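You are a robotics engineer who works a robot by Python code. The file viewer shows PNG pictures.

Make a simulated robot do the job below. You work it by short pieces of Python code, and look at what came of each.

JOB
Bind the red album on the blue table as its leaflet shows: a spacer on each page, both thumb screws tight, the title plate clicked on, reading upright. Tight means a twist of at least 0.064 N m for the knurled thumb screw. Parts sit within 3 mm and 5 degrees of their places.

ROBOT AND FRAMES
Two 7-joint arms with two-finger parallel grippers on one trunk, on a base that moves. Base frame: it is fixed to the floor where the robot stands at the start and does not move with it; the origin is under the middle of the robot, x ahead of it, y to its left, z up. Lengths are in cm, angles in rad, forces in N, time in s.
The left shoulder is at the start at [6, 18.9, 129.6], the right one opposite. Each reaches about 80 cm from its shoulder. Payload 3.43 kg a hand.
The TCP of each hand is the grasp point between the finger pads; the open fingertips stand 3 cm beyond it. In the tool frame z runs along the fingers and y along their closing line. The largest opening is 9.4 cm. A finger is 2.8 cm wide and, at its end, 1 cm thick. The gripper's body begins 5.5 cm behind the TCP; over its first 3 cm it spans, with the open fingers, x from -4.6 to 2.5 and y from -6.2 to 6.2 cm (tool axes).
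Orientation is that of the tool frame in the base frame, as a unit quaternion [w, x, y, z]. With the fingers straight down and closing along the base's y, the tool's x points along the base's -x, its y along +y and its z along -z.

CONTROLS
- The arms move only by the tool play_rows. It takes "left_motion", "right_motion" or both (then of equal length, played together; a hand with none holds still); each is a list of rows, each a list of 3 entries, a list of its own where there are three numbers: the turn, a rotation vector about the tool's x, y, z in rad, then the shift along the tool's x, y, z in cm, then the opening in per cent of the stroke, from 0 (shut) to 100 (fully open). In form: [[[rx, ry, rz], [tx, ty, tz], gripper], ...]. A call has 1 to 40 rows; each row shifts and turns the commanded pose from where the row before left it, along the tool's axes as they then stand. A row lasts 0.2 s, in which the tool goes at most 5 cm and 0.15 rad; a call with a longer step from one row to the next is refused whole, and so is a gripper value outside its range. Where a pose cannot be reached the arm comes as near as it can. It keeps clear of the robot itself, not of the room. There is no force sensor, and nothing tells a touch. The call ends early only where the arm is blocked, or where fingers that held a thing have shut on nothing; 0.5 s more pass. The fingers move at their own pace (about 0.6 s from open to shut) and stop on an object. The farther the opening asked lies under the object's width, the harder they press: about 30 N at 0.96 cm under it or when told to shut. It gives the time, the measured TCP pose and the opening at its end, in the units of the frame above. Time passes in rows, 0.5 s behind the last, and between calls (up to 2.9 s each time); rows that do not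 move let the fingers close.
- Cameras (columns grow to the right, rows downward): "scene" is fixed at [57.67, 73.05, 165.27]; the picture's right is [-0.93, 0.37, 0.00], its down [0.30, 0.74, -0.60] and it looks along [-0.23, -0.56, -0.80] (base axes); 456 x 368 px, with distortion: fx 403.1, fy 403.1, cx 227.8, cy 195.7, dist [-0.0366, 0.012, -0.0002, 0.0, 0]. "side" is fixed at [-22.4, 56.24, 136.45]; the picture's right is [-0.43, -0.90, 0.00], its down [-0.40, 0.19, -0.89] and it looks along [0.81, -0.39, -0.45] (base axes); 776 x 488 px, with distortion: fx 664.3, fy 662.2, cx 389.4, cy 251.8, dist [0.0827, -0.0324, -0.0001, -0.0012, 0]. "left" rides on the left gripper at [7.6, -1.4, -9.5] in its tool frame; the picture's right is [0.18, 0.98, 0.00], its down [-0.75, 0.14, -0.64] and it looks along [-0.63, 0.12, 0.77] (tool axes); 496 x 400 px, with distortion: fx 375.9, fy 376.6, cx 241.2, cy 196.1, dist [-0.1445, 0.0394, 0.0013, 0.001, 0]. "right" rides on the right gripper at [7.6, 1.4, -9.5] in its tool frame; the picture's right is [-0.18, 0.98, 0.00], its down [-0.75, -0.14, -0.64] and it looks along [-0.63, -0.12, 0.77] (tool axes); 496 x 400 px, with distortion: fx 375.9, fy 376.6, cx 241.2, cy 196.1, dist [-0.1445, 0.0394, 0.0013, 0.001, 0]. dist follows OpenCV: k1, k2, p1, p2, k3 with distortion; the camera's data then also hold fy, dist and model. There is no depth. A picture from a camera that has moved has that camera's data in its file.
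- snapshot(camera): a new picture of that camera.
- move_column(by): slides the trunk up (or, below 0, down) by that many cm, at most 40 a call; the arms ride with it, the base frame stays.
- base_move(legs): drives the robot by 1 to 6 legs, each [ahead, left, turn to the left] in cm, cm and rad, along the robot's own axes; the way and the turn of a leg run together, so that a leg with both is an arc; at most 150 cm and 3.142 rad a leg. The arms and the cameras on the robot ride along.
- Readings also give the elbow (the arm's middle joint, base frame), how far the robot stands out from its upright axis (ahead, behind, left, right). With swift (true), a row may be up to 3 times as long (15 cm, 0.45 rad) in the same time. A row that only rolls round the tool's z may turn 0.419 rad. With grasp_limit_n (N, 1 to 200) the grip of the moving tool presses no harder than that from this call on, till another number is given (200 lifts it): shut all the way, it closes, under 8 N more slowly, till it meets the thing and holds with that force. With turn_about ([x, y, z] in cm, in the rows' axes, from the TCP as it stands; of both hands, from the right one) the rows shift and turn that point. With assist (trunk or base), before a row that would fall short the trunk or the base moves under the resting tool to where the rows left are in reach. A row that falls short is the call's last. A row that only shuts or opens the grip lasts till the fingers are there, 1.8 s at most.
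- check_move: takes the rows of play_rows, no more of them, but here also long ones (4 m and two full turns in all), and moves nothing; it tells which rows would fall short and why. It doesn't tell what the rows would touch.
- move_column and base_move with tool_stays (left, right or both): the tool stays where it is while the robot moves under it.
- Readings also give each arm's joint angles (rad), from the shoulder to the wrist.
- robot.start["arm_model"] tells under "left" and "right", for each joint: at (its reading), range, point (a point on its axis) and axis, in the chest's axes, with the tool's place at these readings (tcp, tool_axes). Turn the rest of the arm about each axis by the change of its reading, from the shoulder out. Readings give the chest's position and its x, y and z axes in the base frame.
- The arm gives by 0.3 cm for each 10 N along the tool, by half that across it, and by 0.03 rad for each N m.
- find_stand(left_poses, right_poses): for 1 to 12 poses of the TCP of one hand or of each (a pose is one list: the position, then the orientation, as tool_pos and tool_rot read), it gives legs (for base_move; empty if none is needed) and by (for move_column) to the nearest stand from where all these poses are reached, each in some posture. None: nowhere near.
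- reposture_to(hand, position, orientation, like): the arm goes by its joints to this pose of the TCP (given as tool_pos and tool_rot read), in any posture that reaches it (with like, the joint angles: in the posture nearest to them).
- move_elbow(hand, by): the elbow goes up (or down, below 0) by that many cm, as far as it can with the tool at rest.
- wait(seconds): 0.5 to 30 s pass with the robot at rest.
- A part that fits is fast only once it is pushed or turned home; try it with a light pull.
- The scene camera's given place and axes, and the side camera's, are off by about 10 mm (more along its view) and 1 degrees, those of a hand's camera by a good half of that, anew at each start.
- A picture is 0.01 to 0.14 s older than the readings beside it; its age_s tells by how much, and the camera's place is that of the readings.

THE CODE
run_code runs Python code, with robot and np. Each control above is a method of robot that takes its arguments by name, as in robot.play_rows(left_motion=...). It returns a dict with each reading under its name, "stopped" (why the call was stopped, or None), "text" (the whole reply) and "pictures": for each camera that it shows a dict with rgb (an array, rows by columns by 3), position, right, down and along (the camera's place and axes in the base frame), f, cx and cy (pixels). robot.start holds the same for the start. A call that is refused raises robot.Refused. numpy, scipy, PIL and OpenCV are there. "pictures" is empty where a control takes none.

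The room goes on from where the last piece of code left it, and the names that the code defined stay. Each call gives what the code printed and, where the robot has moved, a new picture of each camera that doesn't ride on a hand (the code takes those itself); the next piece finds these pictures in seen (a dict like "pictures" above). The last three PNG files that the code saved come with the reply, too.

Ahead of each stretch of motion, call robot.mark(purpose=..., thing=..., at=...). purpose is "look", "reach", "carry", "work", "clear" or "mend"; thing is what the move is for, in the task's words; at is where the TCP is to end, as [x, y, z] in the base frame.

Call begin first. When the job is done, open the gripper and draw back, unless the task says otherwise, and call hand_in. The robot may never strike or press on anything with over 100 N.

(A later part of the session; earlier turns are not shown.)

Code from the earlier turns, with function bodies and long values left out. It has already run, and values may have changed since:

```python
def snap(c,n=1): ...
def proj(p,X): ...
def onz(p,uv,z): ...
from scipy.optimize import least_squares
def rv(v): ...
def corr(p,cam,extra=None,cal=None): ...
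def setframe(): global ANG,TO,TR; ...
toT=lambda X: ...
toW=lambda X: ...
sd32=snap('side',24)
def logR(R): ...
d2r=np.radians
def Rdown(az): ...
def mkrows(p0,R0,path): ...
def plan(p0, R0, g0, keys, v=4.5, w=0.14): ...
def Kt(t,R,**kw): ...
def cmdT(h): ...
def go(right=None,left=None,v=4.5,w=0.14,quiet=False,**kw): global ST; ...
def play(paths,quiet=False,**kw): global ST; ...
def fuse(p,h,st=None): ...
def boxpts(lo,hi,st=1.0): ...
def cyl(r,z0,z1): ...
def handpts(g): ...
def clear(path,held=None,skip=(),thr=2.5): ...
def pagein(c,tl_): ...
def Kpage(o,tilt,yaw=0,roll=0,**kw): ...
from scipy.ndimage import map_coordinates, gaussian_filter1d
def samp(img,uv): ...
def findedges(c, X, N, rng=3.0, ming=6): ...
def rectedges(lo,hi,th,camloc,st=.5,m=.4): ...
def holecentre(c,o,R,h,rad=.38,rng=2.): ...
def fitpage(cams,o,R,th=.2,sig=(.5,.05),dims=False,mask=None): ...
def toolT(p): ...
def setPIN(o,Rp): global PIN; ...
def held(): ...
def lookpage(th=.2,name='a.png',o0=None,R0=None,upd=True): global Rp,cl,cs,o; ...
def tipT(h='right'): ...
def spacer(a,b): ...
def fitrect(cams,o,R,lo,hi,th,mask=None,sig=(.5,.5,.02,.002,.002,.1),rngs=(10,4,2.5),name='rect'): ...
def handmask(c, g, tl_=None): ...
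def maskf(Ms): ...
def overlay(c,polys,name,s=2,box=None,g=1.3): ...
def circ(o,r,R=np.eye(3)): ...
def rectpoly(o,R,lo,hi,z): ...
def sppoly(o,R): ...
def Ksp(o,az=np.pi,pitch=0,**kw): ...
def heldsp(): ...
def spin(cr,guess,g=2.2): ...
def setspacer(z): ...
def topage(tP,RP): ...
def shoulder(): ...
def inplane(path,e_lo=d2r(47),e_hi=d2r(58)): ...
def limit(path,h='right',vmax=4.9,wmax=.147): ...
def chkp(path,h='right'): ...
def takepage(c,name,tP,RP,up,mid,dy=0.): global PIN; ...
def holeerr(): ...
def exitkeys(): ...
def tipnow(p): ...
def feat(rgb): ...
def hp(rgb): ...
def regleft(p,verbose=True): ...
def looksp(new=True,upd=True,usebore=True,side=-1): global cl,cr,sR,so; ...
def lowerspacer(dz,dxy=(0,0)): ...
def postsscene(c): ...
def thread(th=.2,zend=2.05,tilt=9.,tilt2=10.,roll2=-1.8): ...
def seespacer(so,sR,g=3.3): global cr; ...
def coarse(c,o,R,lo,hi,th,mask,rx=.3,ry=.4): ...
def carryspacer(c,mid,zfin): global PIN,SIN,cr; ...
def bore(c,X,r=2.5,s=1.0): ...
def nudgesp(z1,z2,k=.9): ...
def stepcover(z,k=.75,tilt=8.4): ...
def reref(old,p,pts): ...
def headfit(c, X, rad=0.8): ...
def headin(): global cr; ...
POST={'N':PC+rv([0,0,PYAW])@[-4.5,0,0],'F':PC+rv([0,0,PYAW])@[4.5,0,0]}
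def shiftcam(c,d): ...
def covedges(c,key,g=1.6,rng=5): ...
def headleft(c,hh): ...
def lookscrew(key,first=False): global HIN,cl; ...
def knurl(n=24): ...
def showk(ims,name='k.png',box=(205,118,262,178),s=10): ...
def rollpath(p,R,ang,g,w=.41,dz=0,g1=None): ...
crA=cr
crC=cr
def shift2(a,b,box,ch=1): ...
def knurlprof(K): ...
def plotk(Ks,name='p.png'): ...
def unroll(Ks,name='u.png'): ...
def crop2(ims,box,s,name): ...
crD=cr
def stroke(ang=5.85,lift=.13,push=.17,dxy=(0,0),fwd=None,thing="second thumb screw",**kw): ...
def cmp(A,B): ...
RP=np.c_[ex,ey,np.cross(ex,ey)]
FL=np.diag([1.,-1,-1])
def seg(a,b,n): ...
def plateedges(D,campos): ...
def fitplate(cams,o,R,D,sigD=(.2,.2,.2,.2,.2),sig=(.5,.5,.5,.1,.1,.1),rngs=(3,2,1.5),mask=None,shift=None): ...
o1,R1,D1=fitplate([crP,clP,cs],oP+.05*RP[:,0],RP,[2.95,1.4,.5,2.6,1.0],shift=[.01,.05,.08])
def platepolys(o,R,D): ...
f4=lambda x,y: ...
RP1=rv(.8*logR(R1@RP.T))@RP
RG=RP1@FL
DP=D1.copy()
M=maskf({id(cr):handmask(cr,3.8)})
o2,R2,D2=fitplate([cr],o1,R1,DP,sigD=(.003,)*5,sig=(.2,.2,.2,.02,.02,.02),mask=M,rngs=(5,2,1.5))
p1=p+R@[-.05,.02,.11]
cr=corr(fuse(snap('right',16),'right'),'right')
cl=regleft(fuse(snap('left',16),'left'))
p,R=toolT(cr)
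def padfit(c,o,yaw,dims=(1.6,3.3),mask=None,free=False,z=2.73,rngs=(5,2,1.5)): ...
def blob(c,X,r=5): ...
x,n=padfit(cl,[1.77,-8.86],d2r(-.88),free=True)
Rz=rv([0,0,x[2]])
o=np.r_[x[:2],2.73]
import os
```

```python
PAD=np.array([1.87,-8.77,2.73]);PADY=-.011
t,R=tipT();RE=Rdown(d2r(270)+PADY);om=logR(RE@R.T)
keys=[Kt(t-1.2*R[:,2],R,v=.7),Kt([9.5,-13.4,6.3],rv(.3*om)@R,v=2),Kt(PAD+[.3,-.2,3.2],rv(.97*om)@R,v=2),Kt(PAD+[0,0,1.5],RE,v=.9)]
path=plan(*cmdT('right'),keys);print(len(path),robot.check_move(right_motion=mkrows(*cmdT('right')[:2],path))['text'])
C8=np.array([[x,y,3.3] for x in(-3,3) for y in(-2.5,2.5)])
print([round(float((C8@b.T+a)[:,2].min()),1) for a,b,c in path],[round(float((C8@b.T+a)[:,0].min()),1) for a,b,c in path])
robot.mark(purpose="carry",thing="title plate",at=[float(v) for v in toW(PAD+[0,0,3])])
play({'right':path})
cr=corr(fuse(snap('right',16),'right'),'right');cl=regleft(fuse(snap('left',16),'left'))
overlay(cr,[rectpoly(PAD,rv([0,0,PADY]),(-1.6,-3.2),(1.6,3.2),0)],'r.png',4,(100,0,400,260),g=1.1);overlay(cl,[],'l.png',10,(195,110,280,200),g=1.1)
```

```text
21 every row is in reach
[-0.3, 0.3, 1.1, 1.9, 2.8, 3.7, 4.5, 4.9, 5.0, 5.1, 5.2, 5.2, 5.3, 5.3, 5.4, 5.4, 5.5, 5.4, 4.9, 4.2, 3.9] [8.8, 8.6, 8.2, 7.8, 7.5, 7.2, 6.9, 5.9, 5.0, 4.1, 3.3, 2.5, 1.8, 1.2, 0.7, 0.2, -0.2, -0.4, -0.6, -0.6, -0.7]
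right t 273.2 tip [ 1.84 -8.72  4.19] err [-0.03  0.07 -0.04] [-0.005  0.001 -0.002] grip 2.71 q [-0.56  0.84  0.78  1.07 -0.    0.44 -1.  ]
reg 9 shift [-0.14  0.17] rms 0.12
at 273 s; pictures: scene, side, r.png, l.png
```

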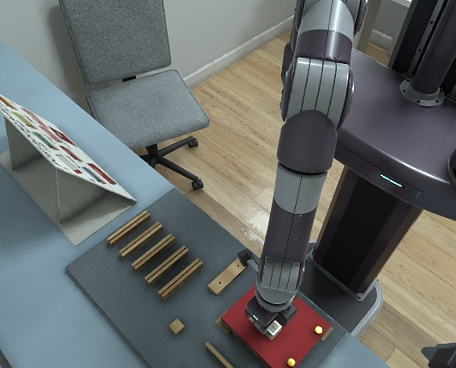

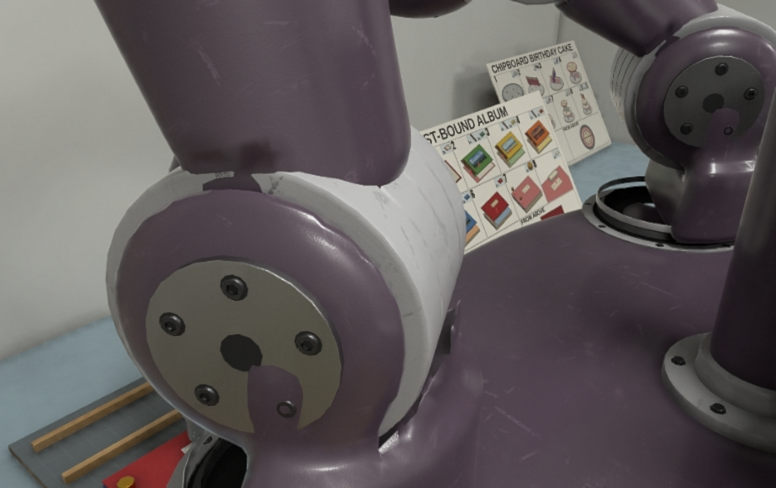

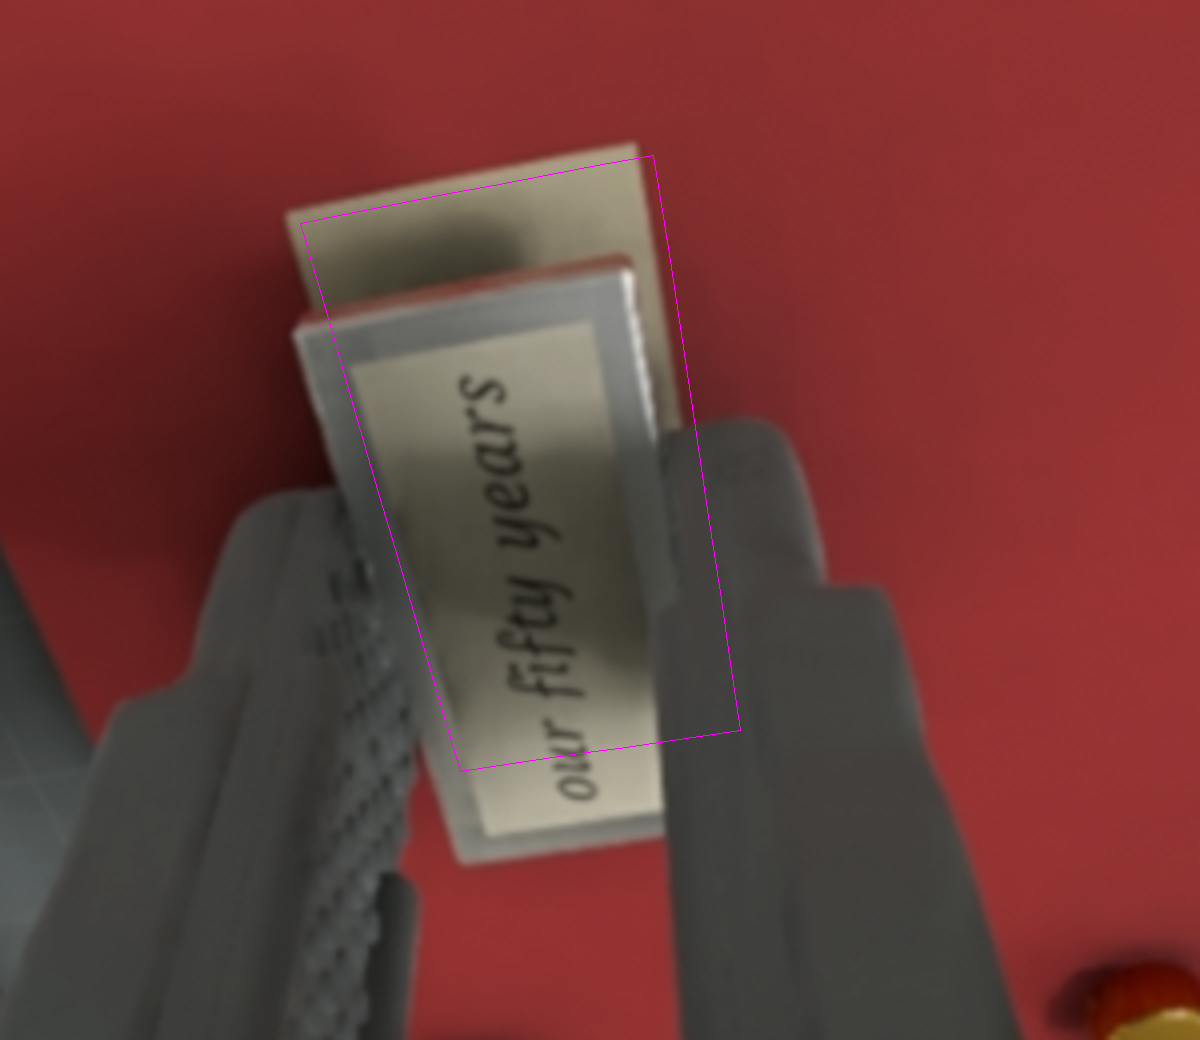

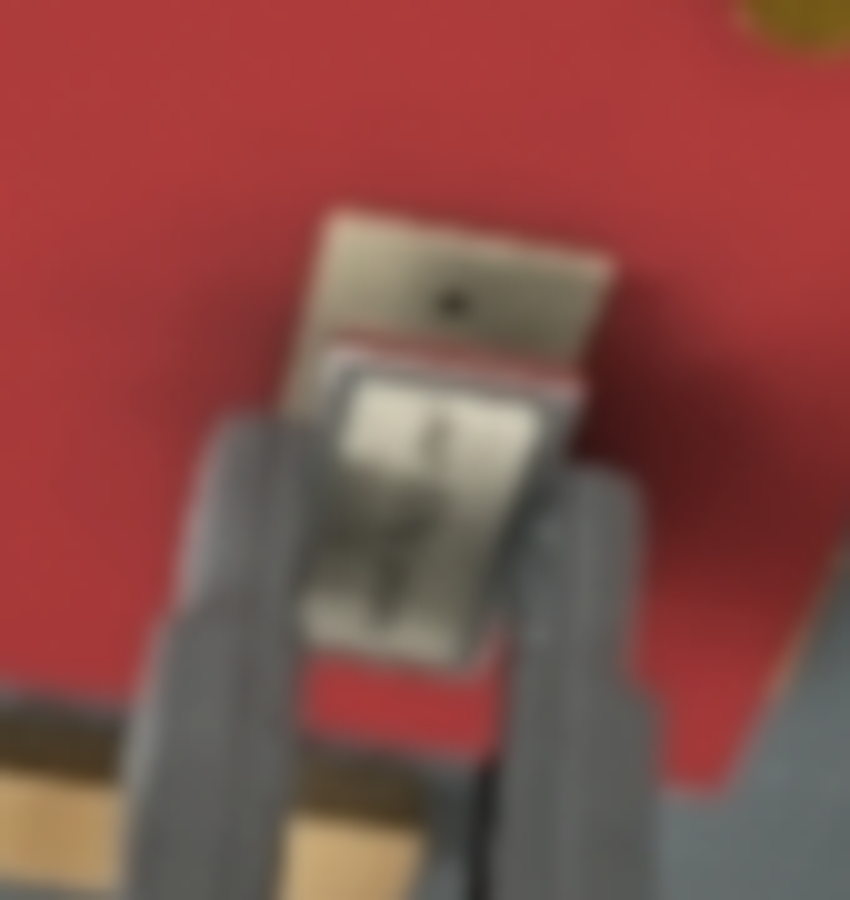

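```python
def E_(a,b,n,k):
    a,b=np.array(a,float),np.array(b,float);t=(b-a)/np.linalg.norm(b-a);return np.linspace(a,b,k),np.tile([n,t],(k,1,1)).astype(float)
def cat(*es): return np.vstack([e[0] for e in es]),np.vstack([e[1] for e in es])
# plate frame: x along the text, y text-up, z out of the face (top at 0)
PLR=cat(E_([2.6,-.8,0],[2.6,.8,0],[1,0,0],12),E_([-2.6,-.5,0],[-2.6,.8,0],[-1,0,0],10),E_([1.5,1,0],[2.4,1,0],[0,1,0],8),E_([1.5,-1,0],[2.4,-1,0],[0,-1,0],8),E_([-2.4,1,0],[-1.4,1,0],[0,1,0],8))
PLRo=cat(E_([-3,-.4,-.02],[-3,1.2,-.02],[-1,0,0],8),E_([1.8,1.4,-.05],[2.8,1.4,-.05],[0,1,0],8),E_([-2.8,1.4,-.05],[-1.6,1.4,-.05],[0,1,0],8))
PLRb=E_([3,-1.2,-.4],[3,-.5,-.4],[1,0,0],6)
PLL=cat(E_([-2.6,-.7,0],[-2.6,.7,0],[-1,0,0],8),E_([-2.3,1,0],[-1.4,1,0],[0,1,0],5),E_([-2.3,-1,0],[-1.5,-1,0],[0,-1,0],5))
PIN=[np.array([-.08,0,2.72]),FL.copy()]
def lookplate(near=True,ylim=2.3):
    global cr,cl
    cr=corr(fuse(snap('right',16),'right'),'right');cl=regleft(fuse(snap('left',24),'left'));p,R=toolT(cr)
    PDR=cat(E_([-1.4,-3.2,0],[1.4,-3.2,0],[0,-1,0],16),E_([1.6,-3.05,0],[1.6,-ylim-.1,0],[1,0,0],6),E_([-1.6,-3.05,0],[-1.6,-1.4,0],[-1,0,0],12))
    PDL=cat(E_([-1.3,3.2,0],[1.3,3.2,0],[0,1,0],10),E_([1.6,2.9,0],[1.6,ylim,0],[1,0,0],4),E_([-1.6,2.9,0],[-1.6,ylim,0],[-1,0,0],4))
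    def model(x):
        oi=PIN[0]+x[:3];Ri=rv(x[3:6])@PIN[1];d=x[6:9];Rw=R@Ri;ow=p+R@oi;op=PAD+[x[9],x[10],0];Rp=rv([0,0,PADY+x[11]]);Rp2=rv([0,0,PADY+x[11]-x[12]]);sc_=1+x[13]
        return [(cr,PLR[0]*sc_@Rw.T+ow,PLR[1]@Rw.T,.3,0),(cr,PLRo[0]@Rw.T+ow,PLRo[1]@Rw.T,.5,0),(cr,(PLRb[0]+[0,0,x[15]])@Rw.T+ow,PLRb[1]@Rw.T,.5,0),
                (cr,PDR[0]@Rp2.T+op-d,PDR[1]@Rp2.T,.3,0),(cl,PLL[0]*sc_@Rw.T+ow+d,PLL[1]@Rw.T,.4,x[14]),(cl,PDL[0]@Rp.T+op,PDL[1]@Rp.T,.4,x[14])],(oi,Ri,ow+d,rv([0,0,x[12]])@Rw,op,Rp,d)
    sg=np.array([.2,.03,.1,.02,.02,.005,.08,.08,.08,.03,.03,.003,.003,.005,.3,.1]);x=np.zeros(16)
    for it in range(3):
        Es=[findedges(c,X,N,((6 if i==3 else 2.5) if it==0 else 1.5) if c is cr else 1.4,3) for i,(c,X,N,s_,b_) in enumerate(model(x)[0])]
        f=lambda x:np.concatenate([(((proj(c,toW(X))-uv)*n).sum(1)+b_)[ok]/s_ for (c,X,N,s_,b_),(uv,n,ok) in zip(model(x)[0],Es)]+[x/sg])
        x=least_squares(f,x,loss='soft_l1').x
    oi,Ri,ow,Rw,op,Rp,d=model(x)[1];Rg=Rp@rv([0,0,-np.pi/2])
    print('n',[int(e[2].sum()) for e in Es],'res',[round(float(np.median((((proj(c,toW(X))-uv)*n).sum(1)+b_)[ok])),2) if ok.any() else None for (c,X,N,s_,b_),(uv,n,ok) in zip(model(x)[0],Es)])
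    print('in tool',oi,np.degrees(logR(Ri@FL)),'d',d,'pad',op,PADY+x[11],'scale,bloom,dth',x[13:]);print('plate top from pad',ow-op,'rot deg',np.degrees(logR(Rw@Rg.T)))
    D=np.array([3,1.4,.4-x[15],2.6,1.]);pl=platepolys(ow,Rw,D)+[rectpoly(op,Rp,(-1.6,-3.2),(1.6,3.2),0)]
    overlay(shiftcam(cr,d),pl,'r.png',5,(130,20,340,230),g=1.1);overlay(cl,pl,'l.png',10,(195,110,280,200),g=1.1)
    return ow-op,logR(Rw@Rg.T),(oi,Ri)
e,er,pin=lookplate()
```

```text
reg 9 shift [-0.13  0.17] rms 0.12
n [45, 24, 6, 34, 18, 18] res [0.01, 0.18, 0.1, -0.05, 0.05, -0.05]
in tool [0.024 0.011 2.611] [-0.321  0.534 -0.189] d [-0.105  0.124  0.074] pad [ 1.888 -8.762  2.73 ] -0.009286223030560838 scale,bloom,dth [-0.002  0.282  0.089]
plate top from pad [-0.035  0.168  1.946] rot deg [-0.774  0.354 -0.142]
at 273 s; pictures: r.png, l.png
```

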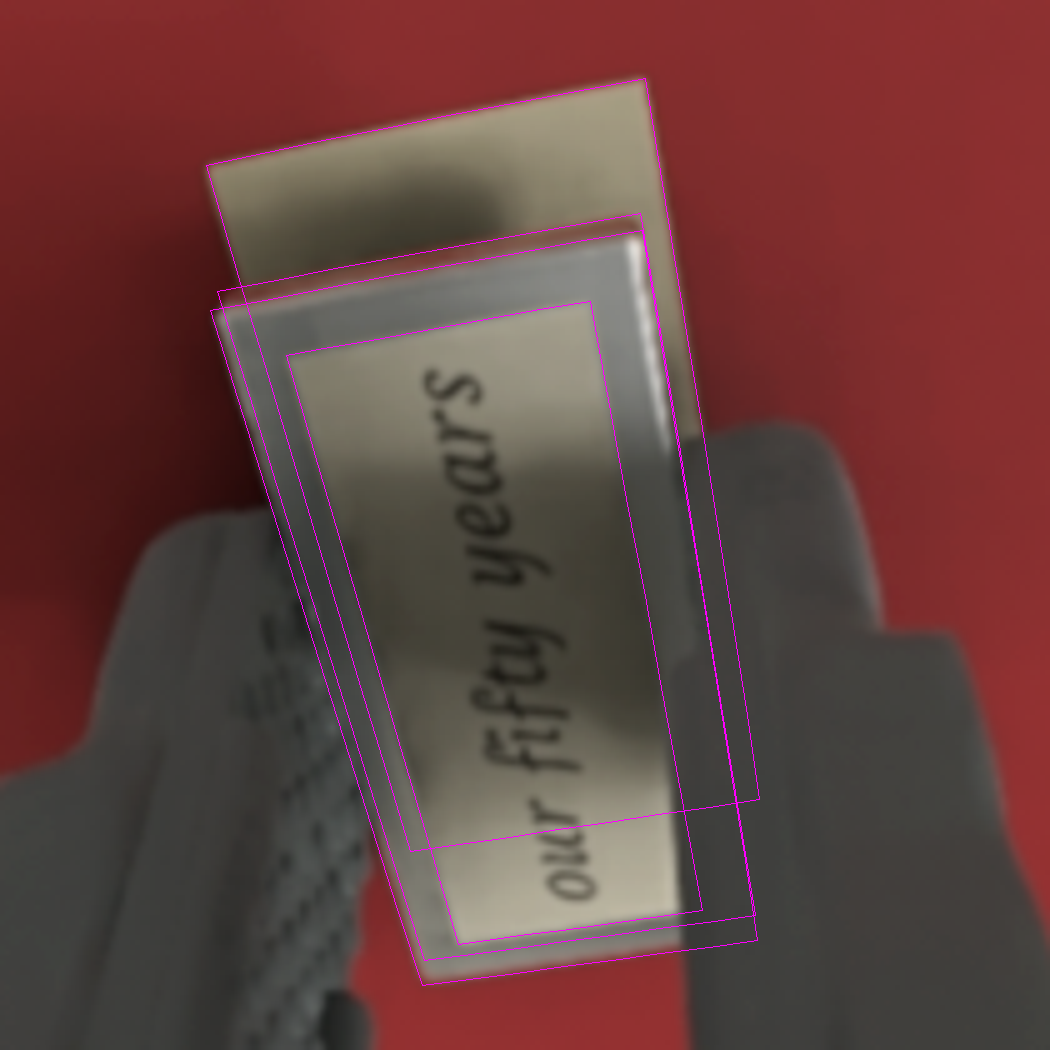

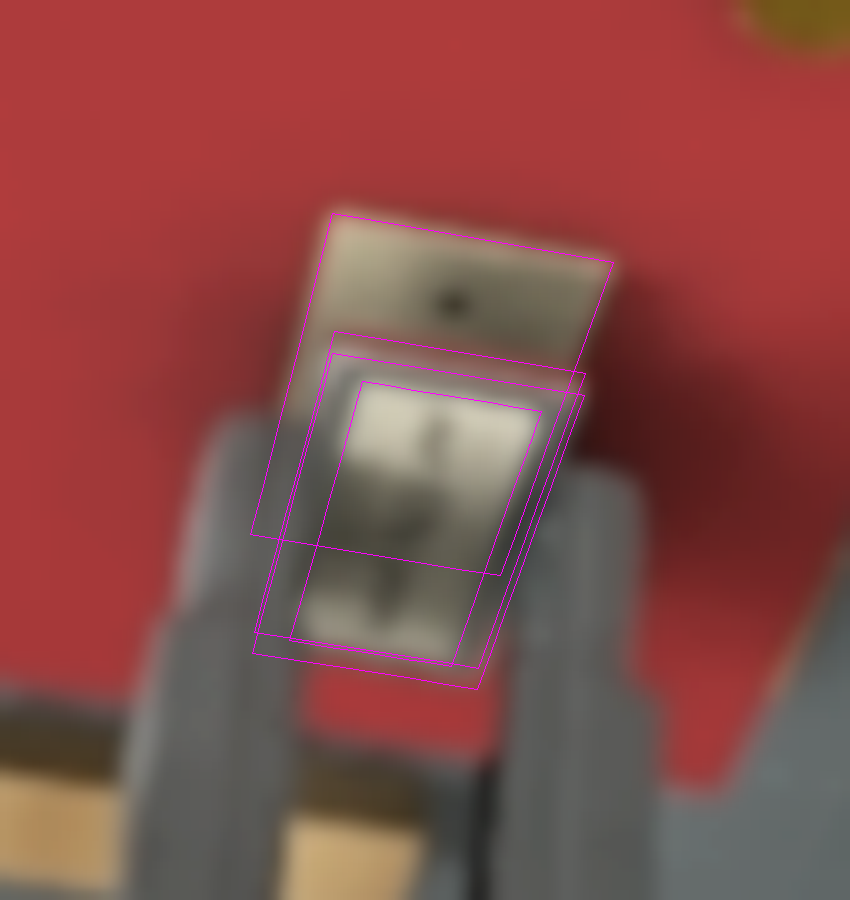

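```python
PIN=[np.array([0,0,2.64]),FL.copy()];PAD[:2]=[1.88,-8.765];PADY=-.01
t,R=tipT();R2=rv(-.6*er)@R
go(right=[Kt(t+[.025,-.13,-1.1],R2,n=2)])
e,er,pin=lookplate(ylim=2.6)
```

```text
right t 274.3 tip [ 1.86 -8.9   3.28] err [-0.04  0.01  0.15] [-0.005 -0.001 -0.004] grip 2.71 q [-0.56  0.87  0.78  1.06 -0.    0.42 -1.  ]
reg 9 shift [-0.06  0.15] rms 0.11
n [45, 24, 6, 34, 18, 18] res [-0.01, -0.0, 0.01, -0.04, 0.05, -0.08]
in tool [0.021 0.009 2.617] [ 0.074  0.519 -0.153] d [-0.018  0.157  0.073] pad [ 1.88  -8.745  2.73 ] -0.008217440540035018 scale,bloom,dth [-0.002  0.269  0.088]
plate top from pad [-0.07   0.015  0.935] rot deg [-0.356 -0.34  -0.195]
at 274 s; pictures: scene, side, r.png, l.png
```

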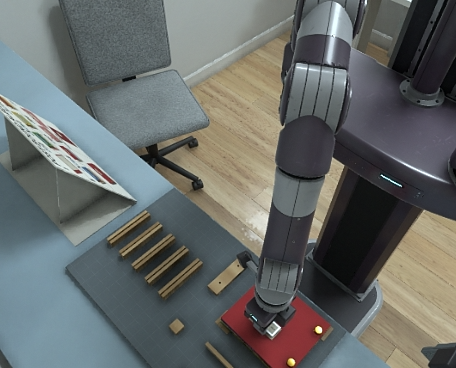

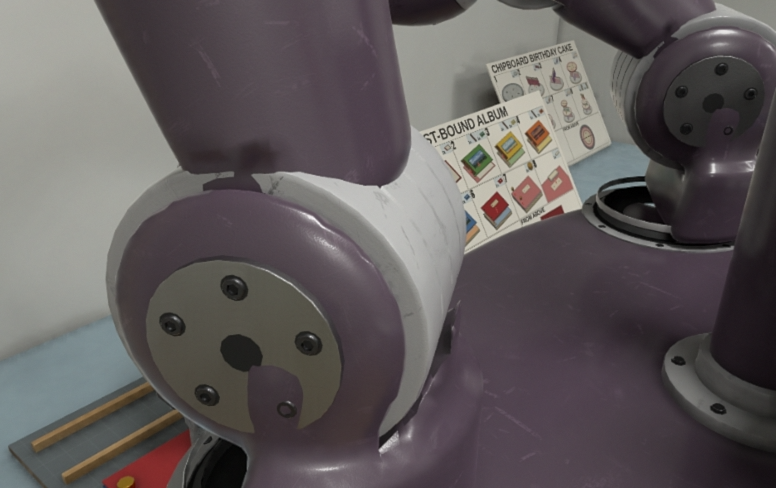

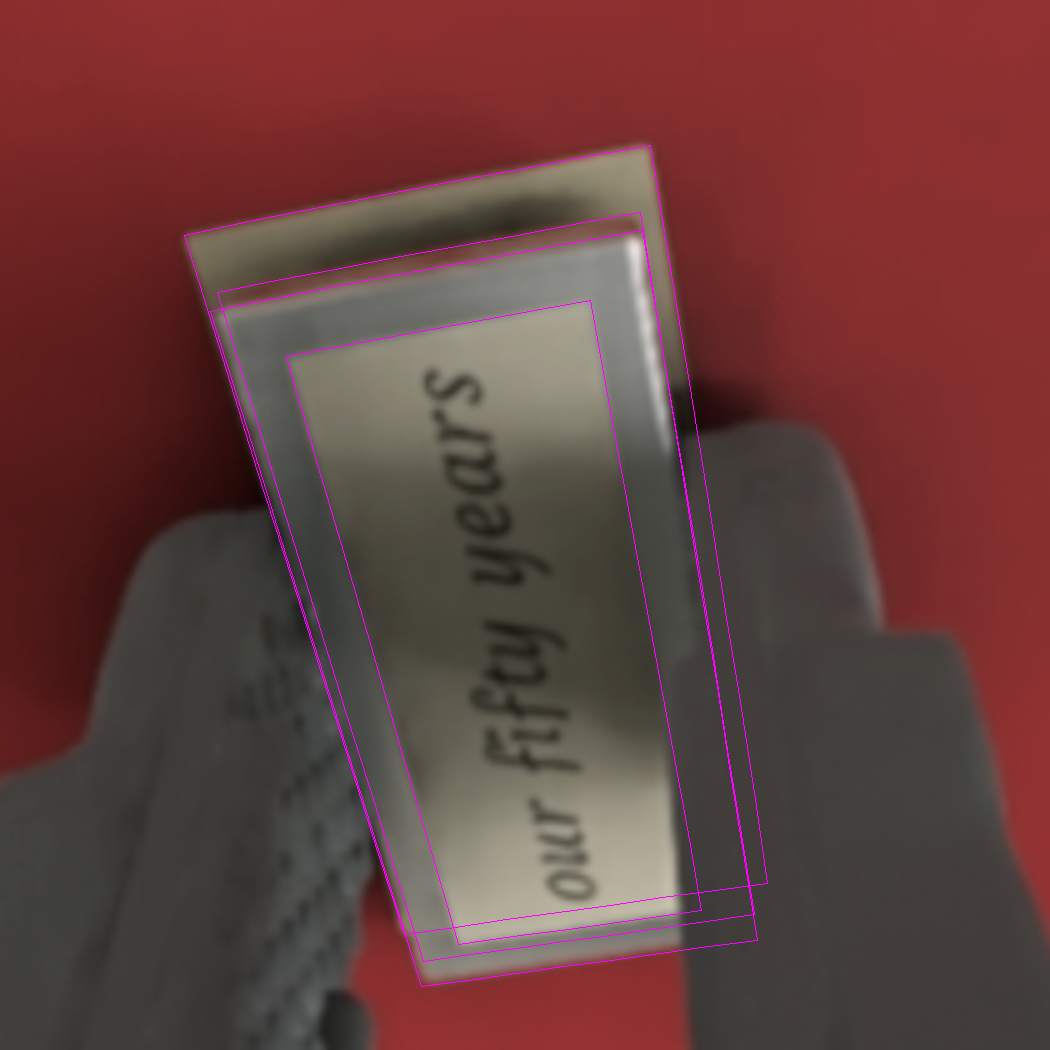

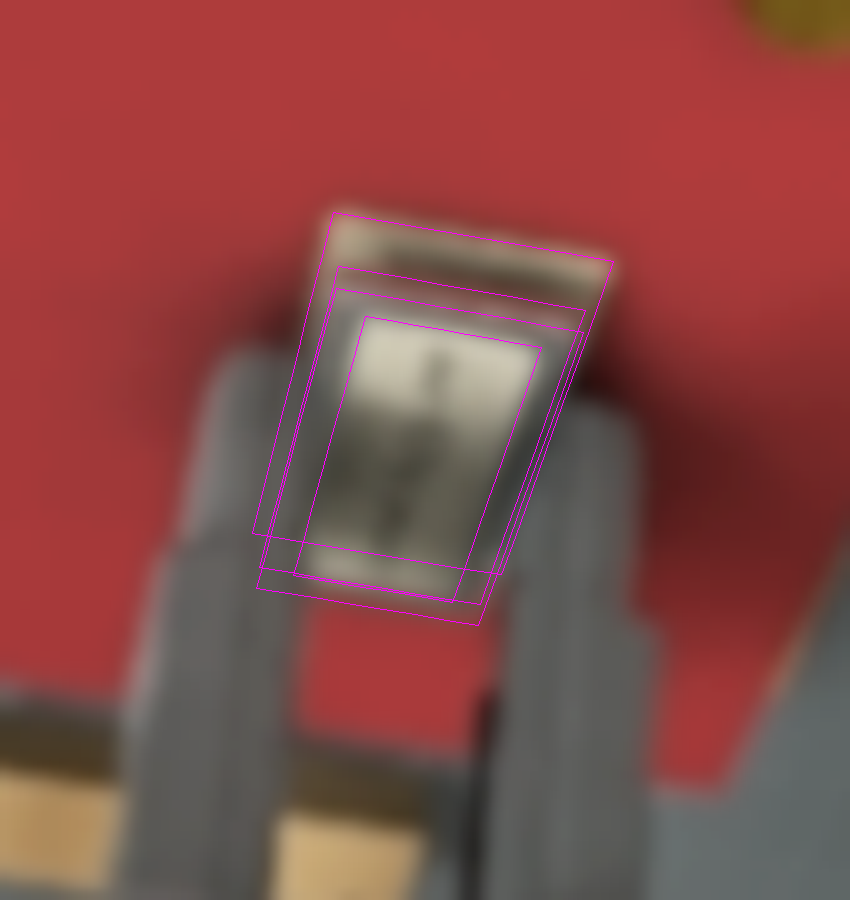

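```python
t,R=tipT();R2=rv([0,.003,.002])@R
go(right=[Kt(t+[.055,-.01,-.15],R2,n=1),Kt(t+[.055,-.01,-.6],R2,n=2)])
e,er,pin=lookplate(ylim=2.7)
```

```text
right t 275.3 tip [ 1.94 -8.88  2.67] err [0.01 0.04 0.14] [-0.003  0.007  0.003] grip 2.71 q [-0.56  0.9   0.77  1.04  0.02  0.43 -1.03]
reg 10 shift [ 0.25 -0.17] rms 0.17
n [45, 23, 6, 34, 18, 18] res [-0.01, 0.41, -0.15, -0.06, 0.13, -0.18]
in tool [0.012 0.009 2.631] [-0.642  0.559 -0.189] d [-0.05   0.116  0.146] pad [ 1.921 -8.703  2.73 ] -0.0032139983042986453 scale,bloom,dth [-0.     0.313 -0.247]
plate top from pad [-0.002 -0.009  0.424] rot deg [-0.228  0.954 -0.018]
at 275 s; pictures: scene, side, r.png, l.png
```

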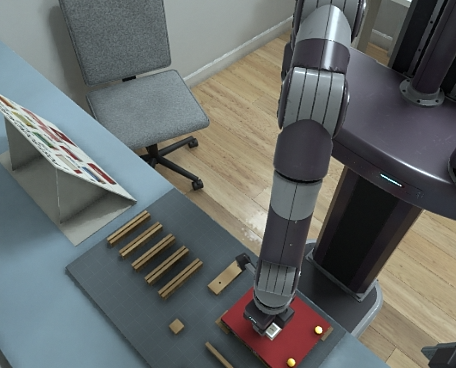

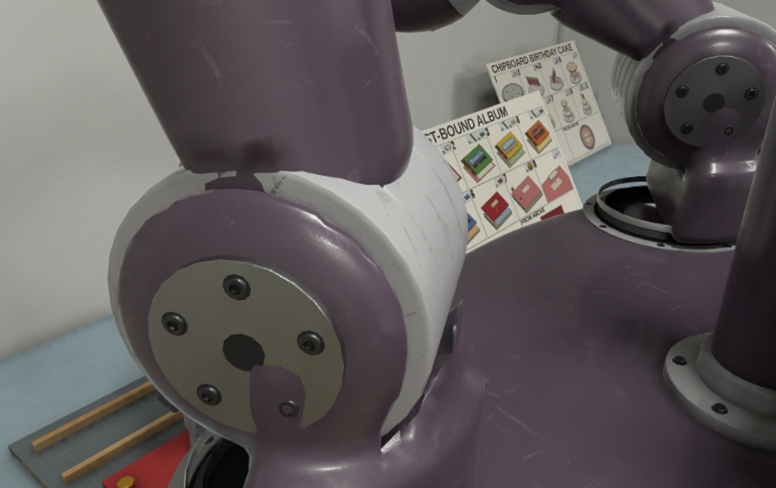

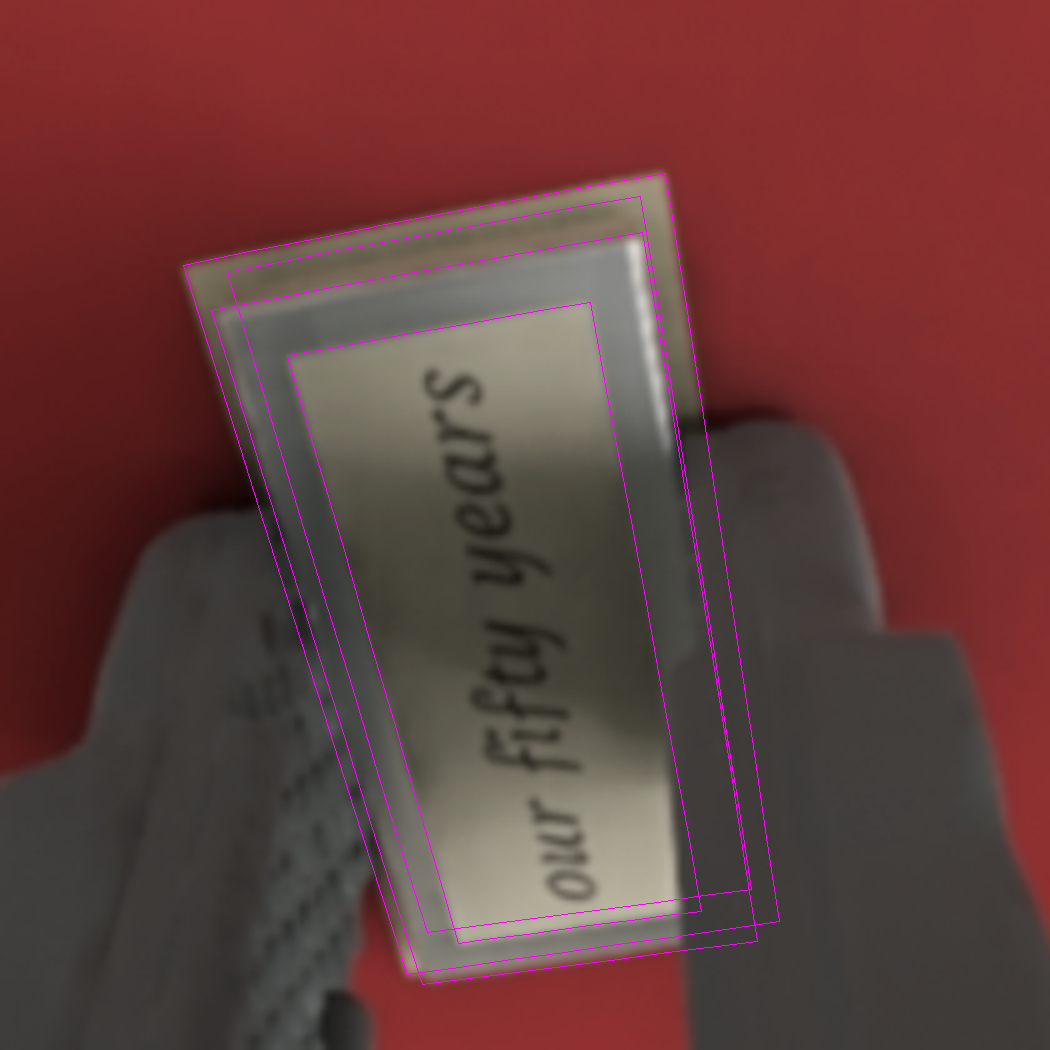

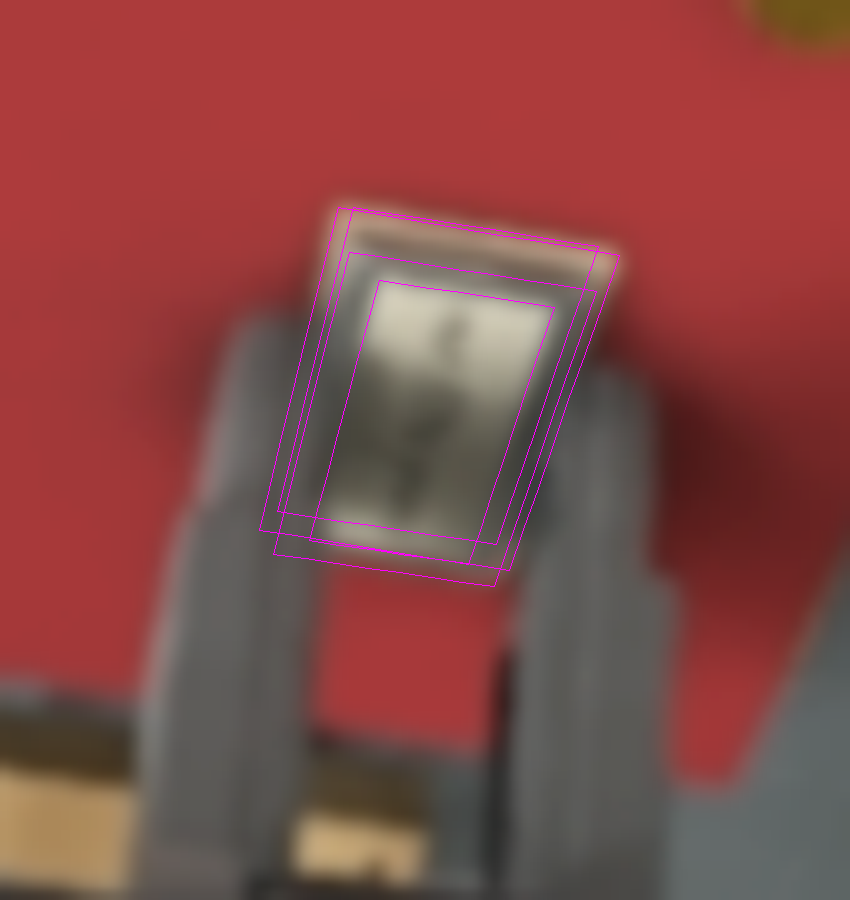

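```python
P0=knurl();l_0=cl
t,R=tipT();T_touch=t.copy()
robot.mark(purpose="work",thing="title plate",at=[float(v) for v in toW(PAD+[0,0,3])])
go(right=[Kt(t+[0,0,-.55],R,n=3)])
P1=knurl();e,er,pin=lookplate(ylim=2.7);l_1=cl
crop2([P0,P1],(155,45,305,135),5,'k.png')
B5={'padL':(160,64,172,80),'padR':(254,47,270,61),'text':(210,92,236,140),'text2':(228,165,254,204)}
for k,b in B5.items(): print(k,shift2(P0,P1,b))
```

```text
right t 276.4 tip [ 1.93 -8.82  2.7 ] err [-0.01  0.09  0.72] [-0.001  0.001  0.006] grip 2.72 q [-0.56  0.9   0.77  1.03  0.02  0.43 -1.03]
reg 7 shift [ 0.35 -0.12] rms 0.13
n [45, 22, 6, 34, 18, 18] res [0.0, 0.32, 0.03, -0.04, 0.13, -0.2]
in tool [0.006 0.006 2.626] [-0.988  0.529 -0.13 ] d [-0.072  0.197  0.121] pad [ 1.94  -8.631  2.73 ] -0.003295447565952403 scale,bloom,dth [ 0.     0.325 -0.251]
plate top from pad [ 0.001 -0.003  0.418] rot deg [-0.076  0.958 -0.049]
padL (array([0.02, 0.05]), 1.0)
padR (array([0.09, 0.23]), 1.0)
text (array([-0.04,  0.22]), 0.999)
text2 (array([-0.06,  0.25]), 0.997)
at 276 s; pictures: scene, side, r.png, l.png, k.png
```

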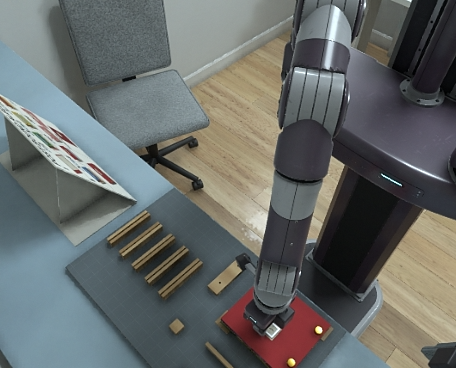

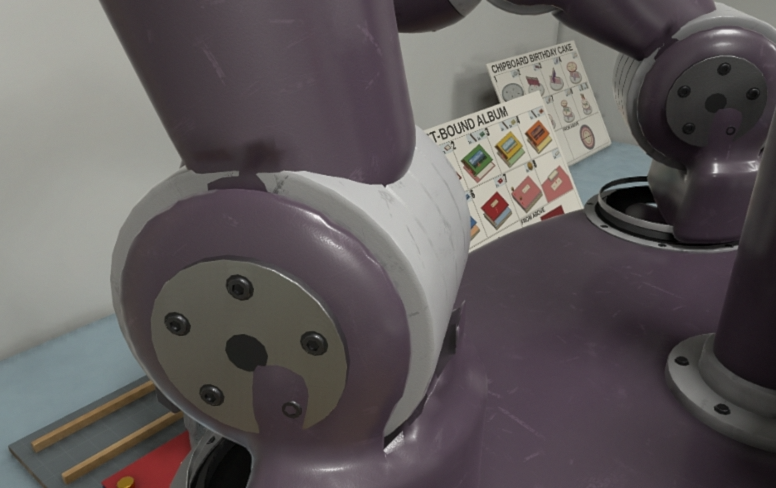

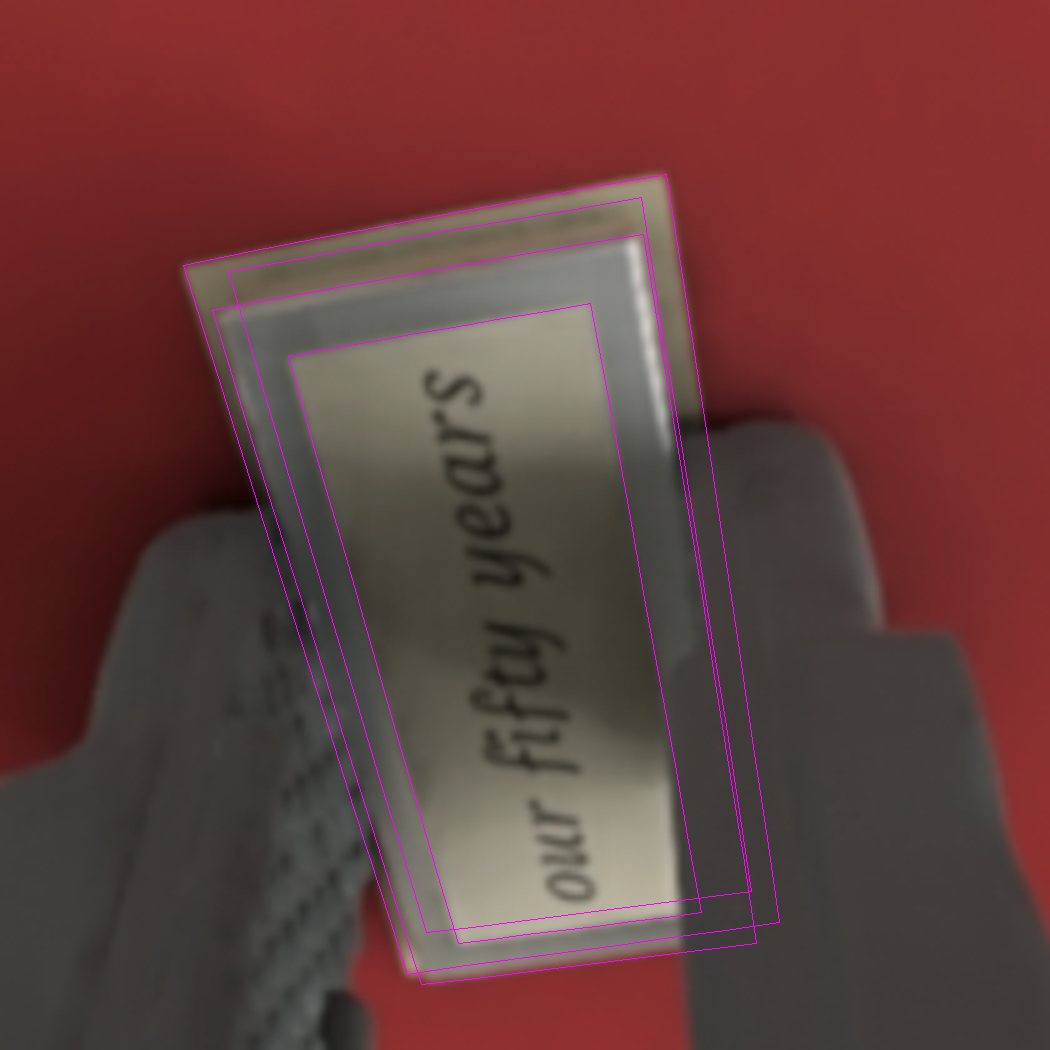

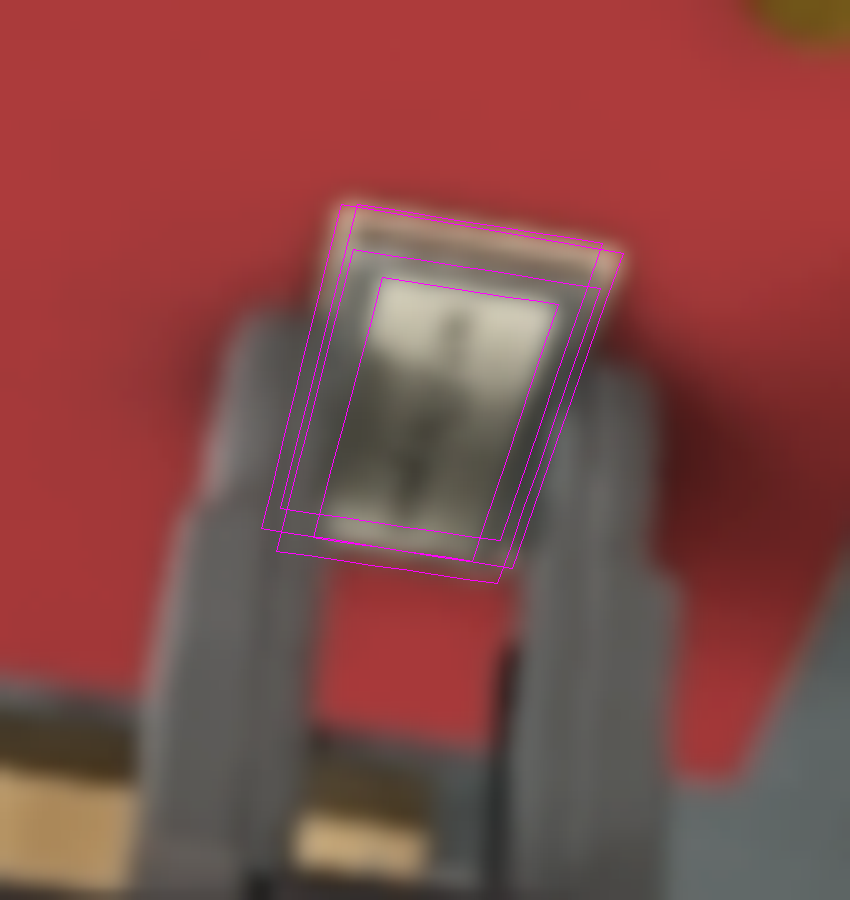

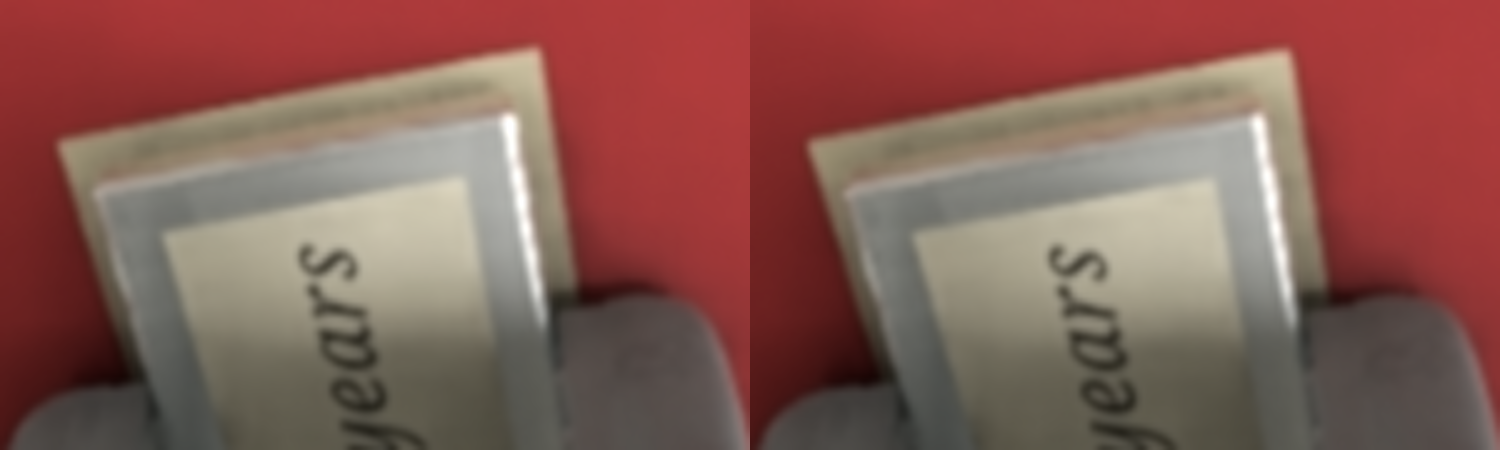

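```python
t,R=tipT();tp=np.r_[T_touch[:2],2.9]
go(right=[Kt(tp,R,n=4)])
P2=knurl();e,er,pin=lookplate(ylim=2.7);l_2=cl
crop2([P1,P2],(155,45,305,135),5,'k.png')
for k,b in B5.items(): print(k,shift2(P1,P2,b))
crop2([l_1['rgb'],l_2['rgb']],(145,40,330,200),4,'l.png')
```

```text
right t 277.9 tip [ 1.87 -8.82  2.82] err [-0.07  0.09 -0.08] [0.001 0.002 0.003] grip 2.71 q [-0.56  0.89  0.78  1.04  0.01  0.42 -1.03]
reg 9 shift [-0.02 -0.02] rms 0.1
n [45, 23, 6, 34, 18, 18] res [-0.01, 0.38, -0.01, -0.06, 0.08, -0.09]
in tool [0.012 0.008 2.61 ] [-0.896  0.57  -0.08 ] d [-0.045  0.03  -0.052] pad [ 1.943 -8.838  2.73 ] -0.006279679829918468 scale,bloom,dth [-0.     0.219 -0.237]
plate top from pad [-0.001 -0.011  0.434] rot deg [-0.083  0.938 -0.028]
padL (array([ 0.04, -0.02]), 1.0)
padR (array([0.16, 0.11]), 1.0)
text (array([0.02, 0.08]), 0.999)
text2 (array([-0.01,  0.1 ]), 0.999)
at 279 s; pictures: scene, side, r.png, k.png, l.png
```

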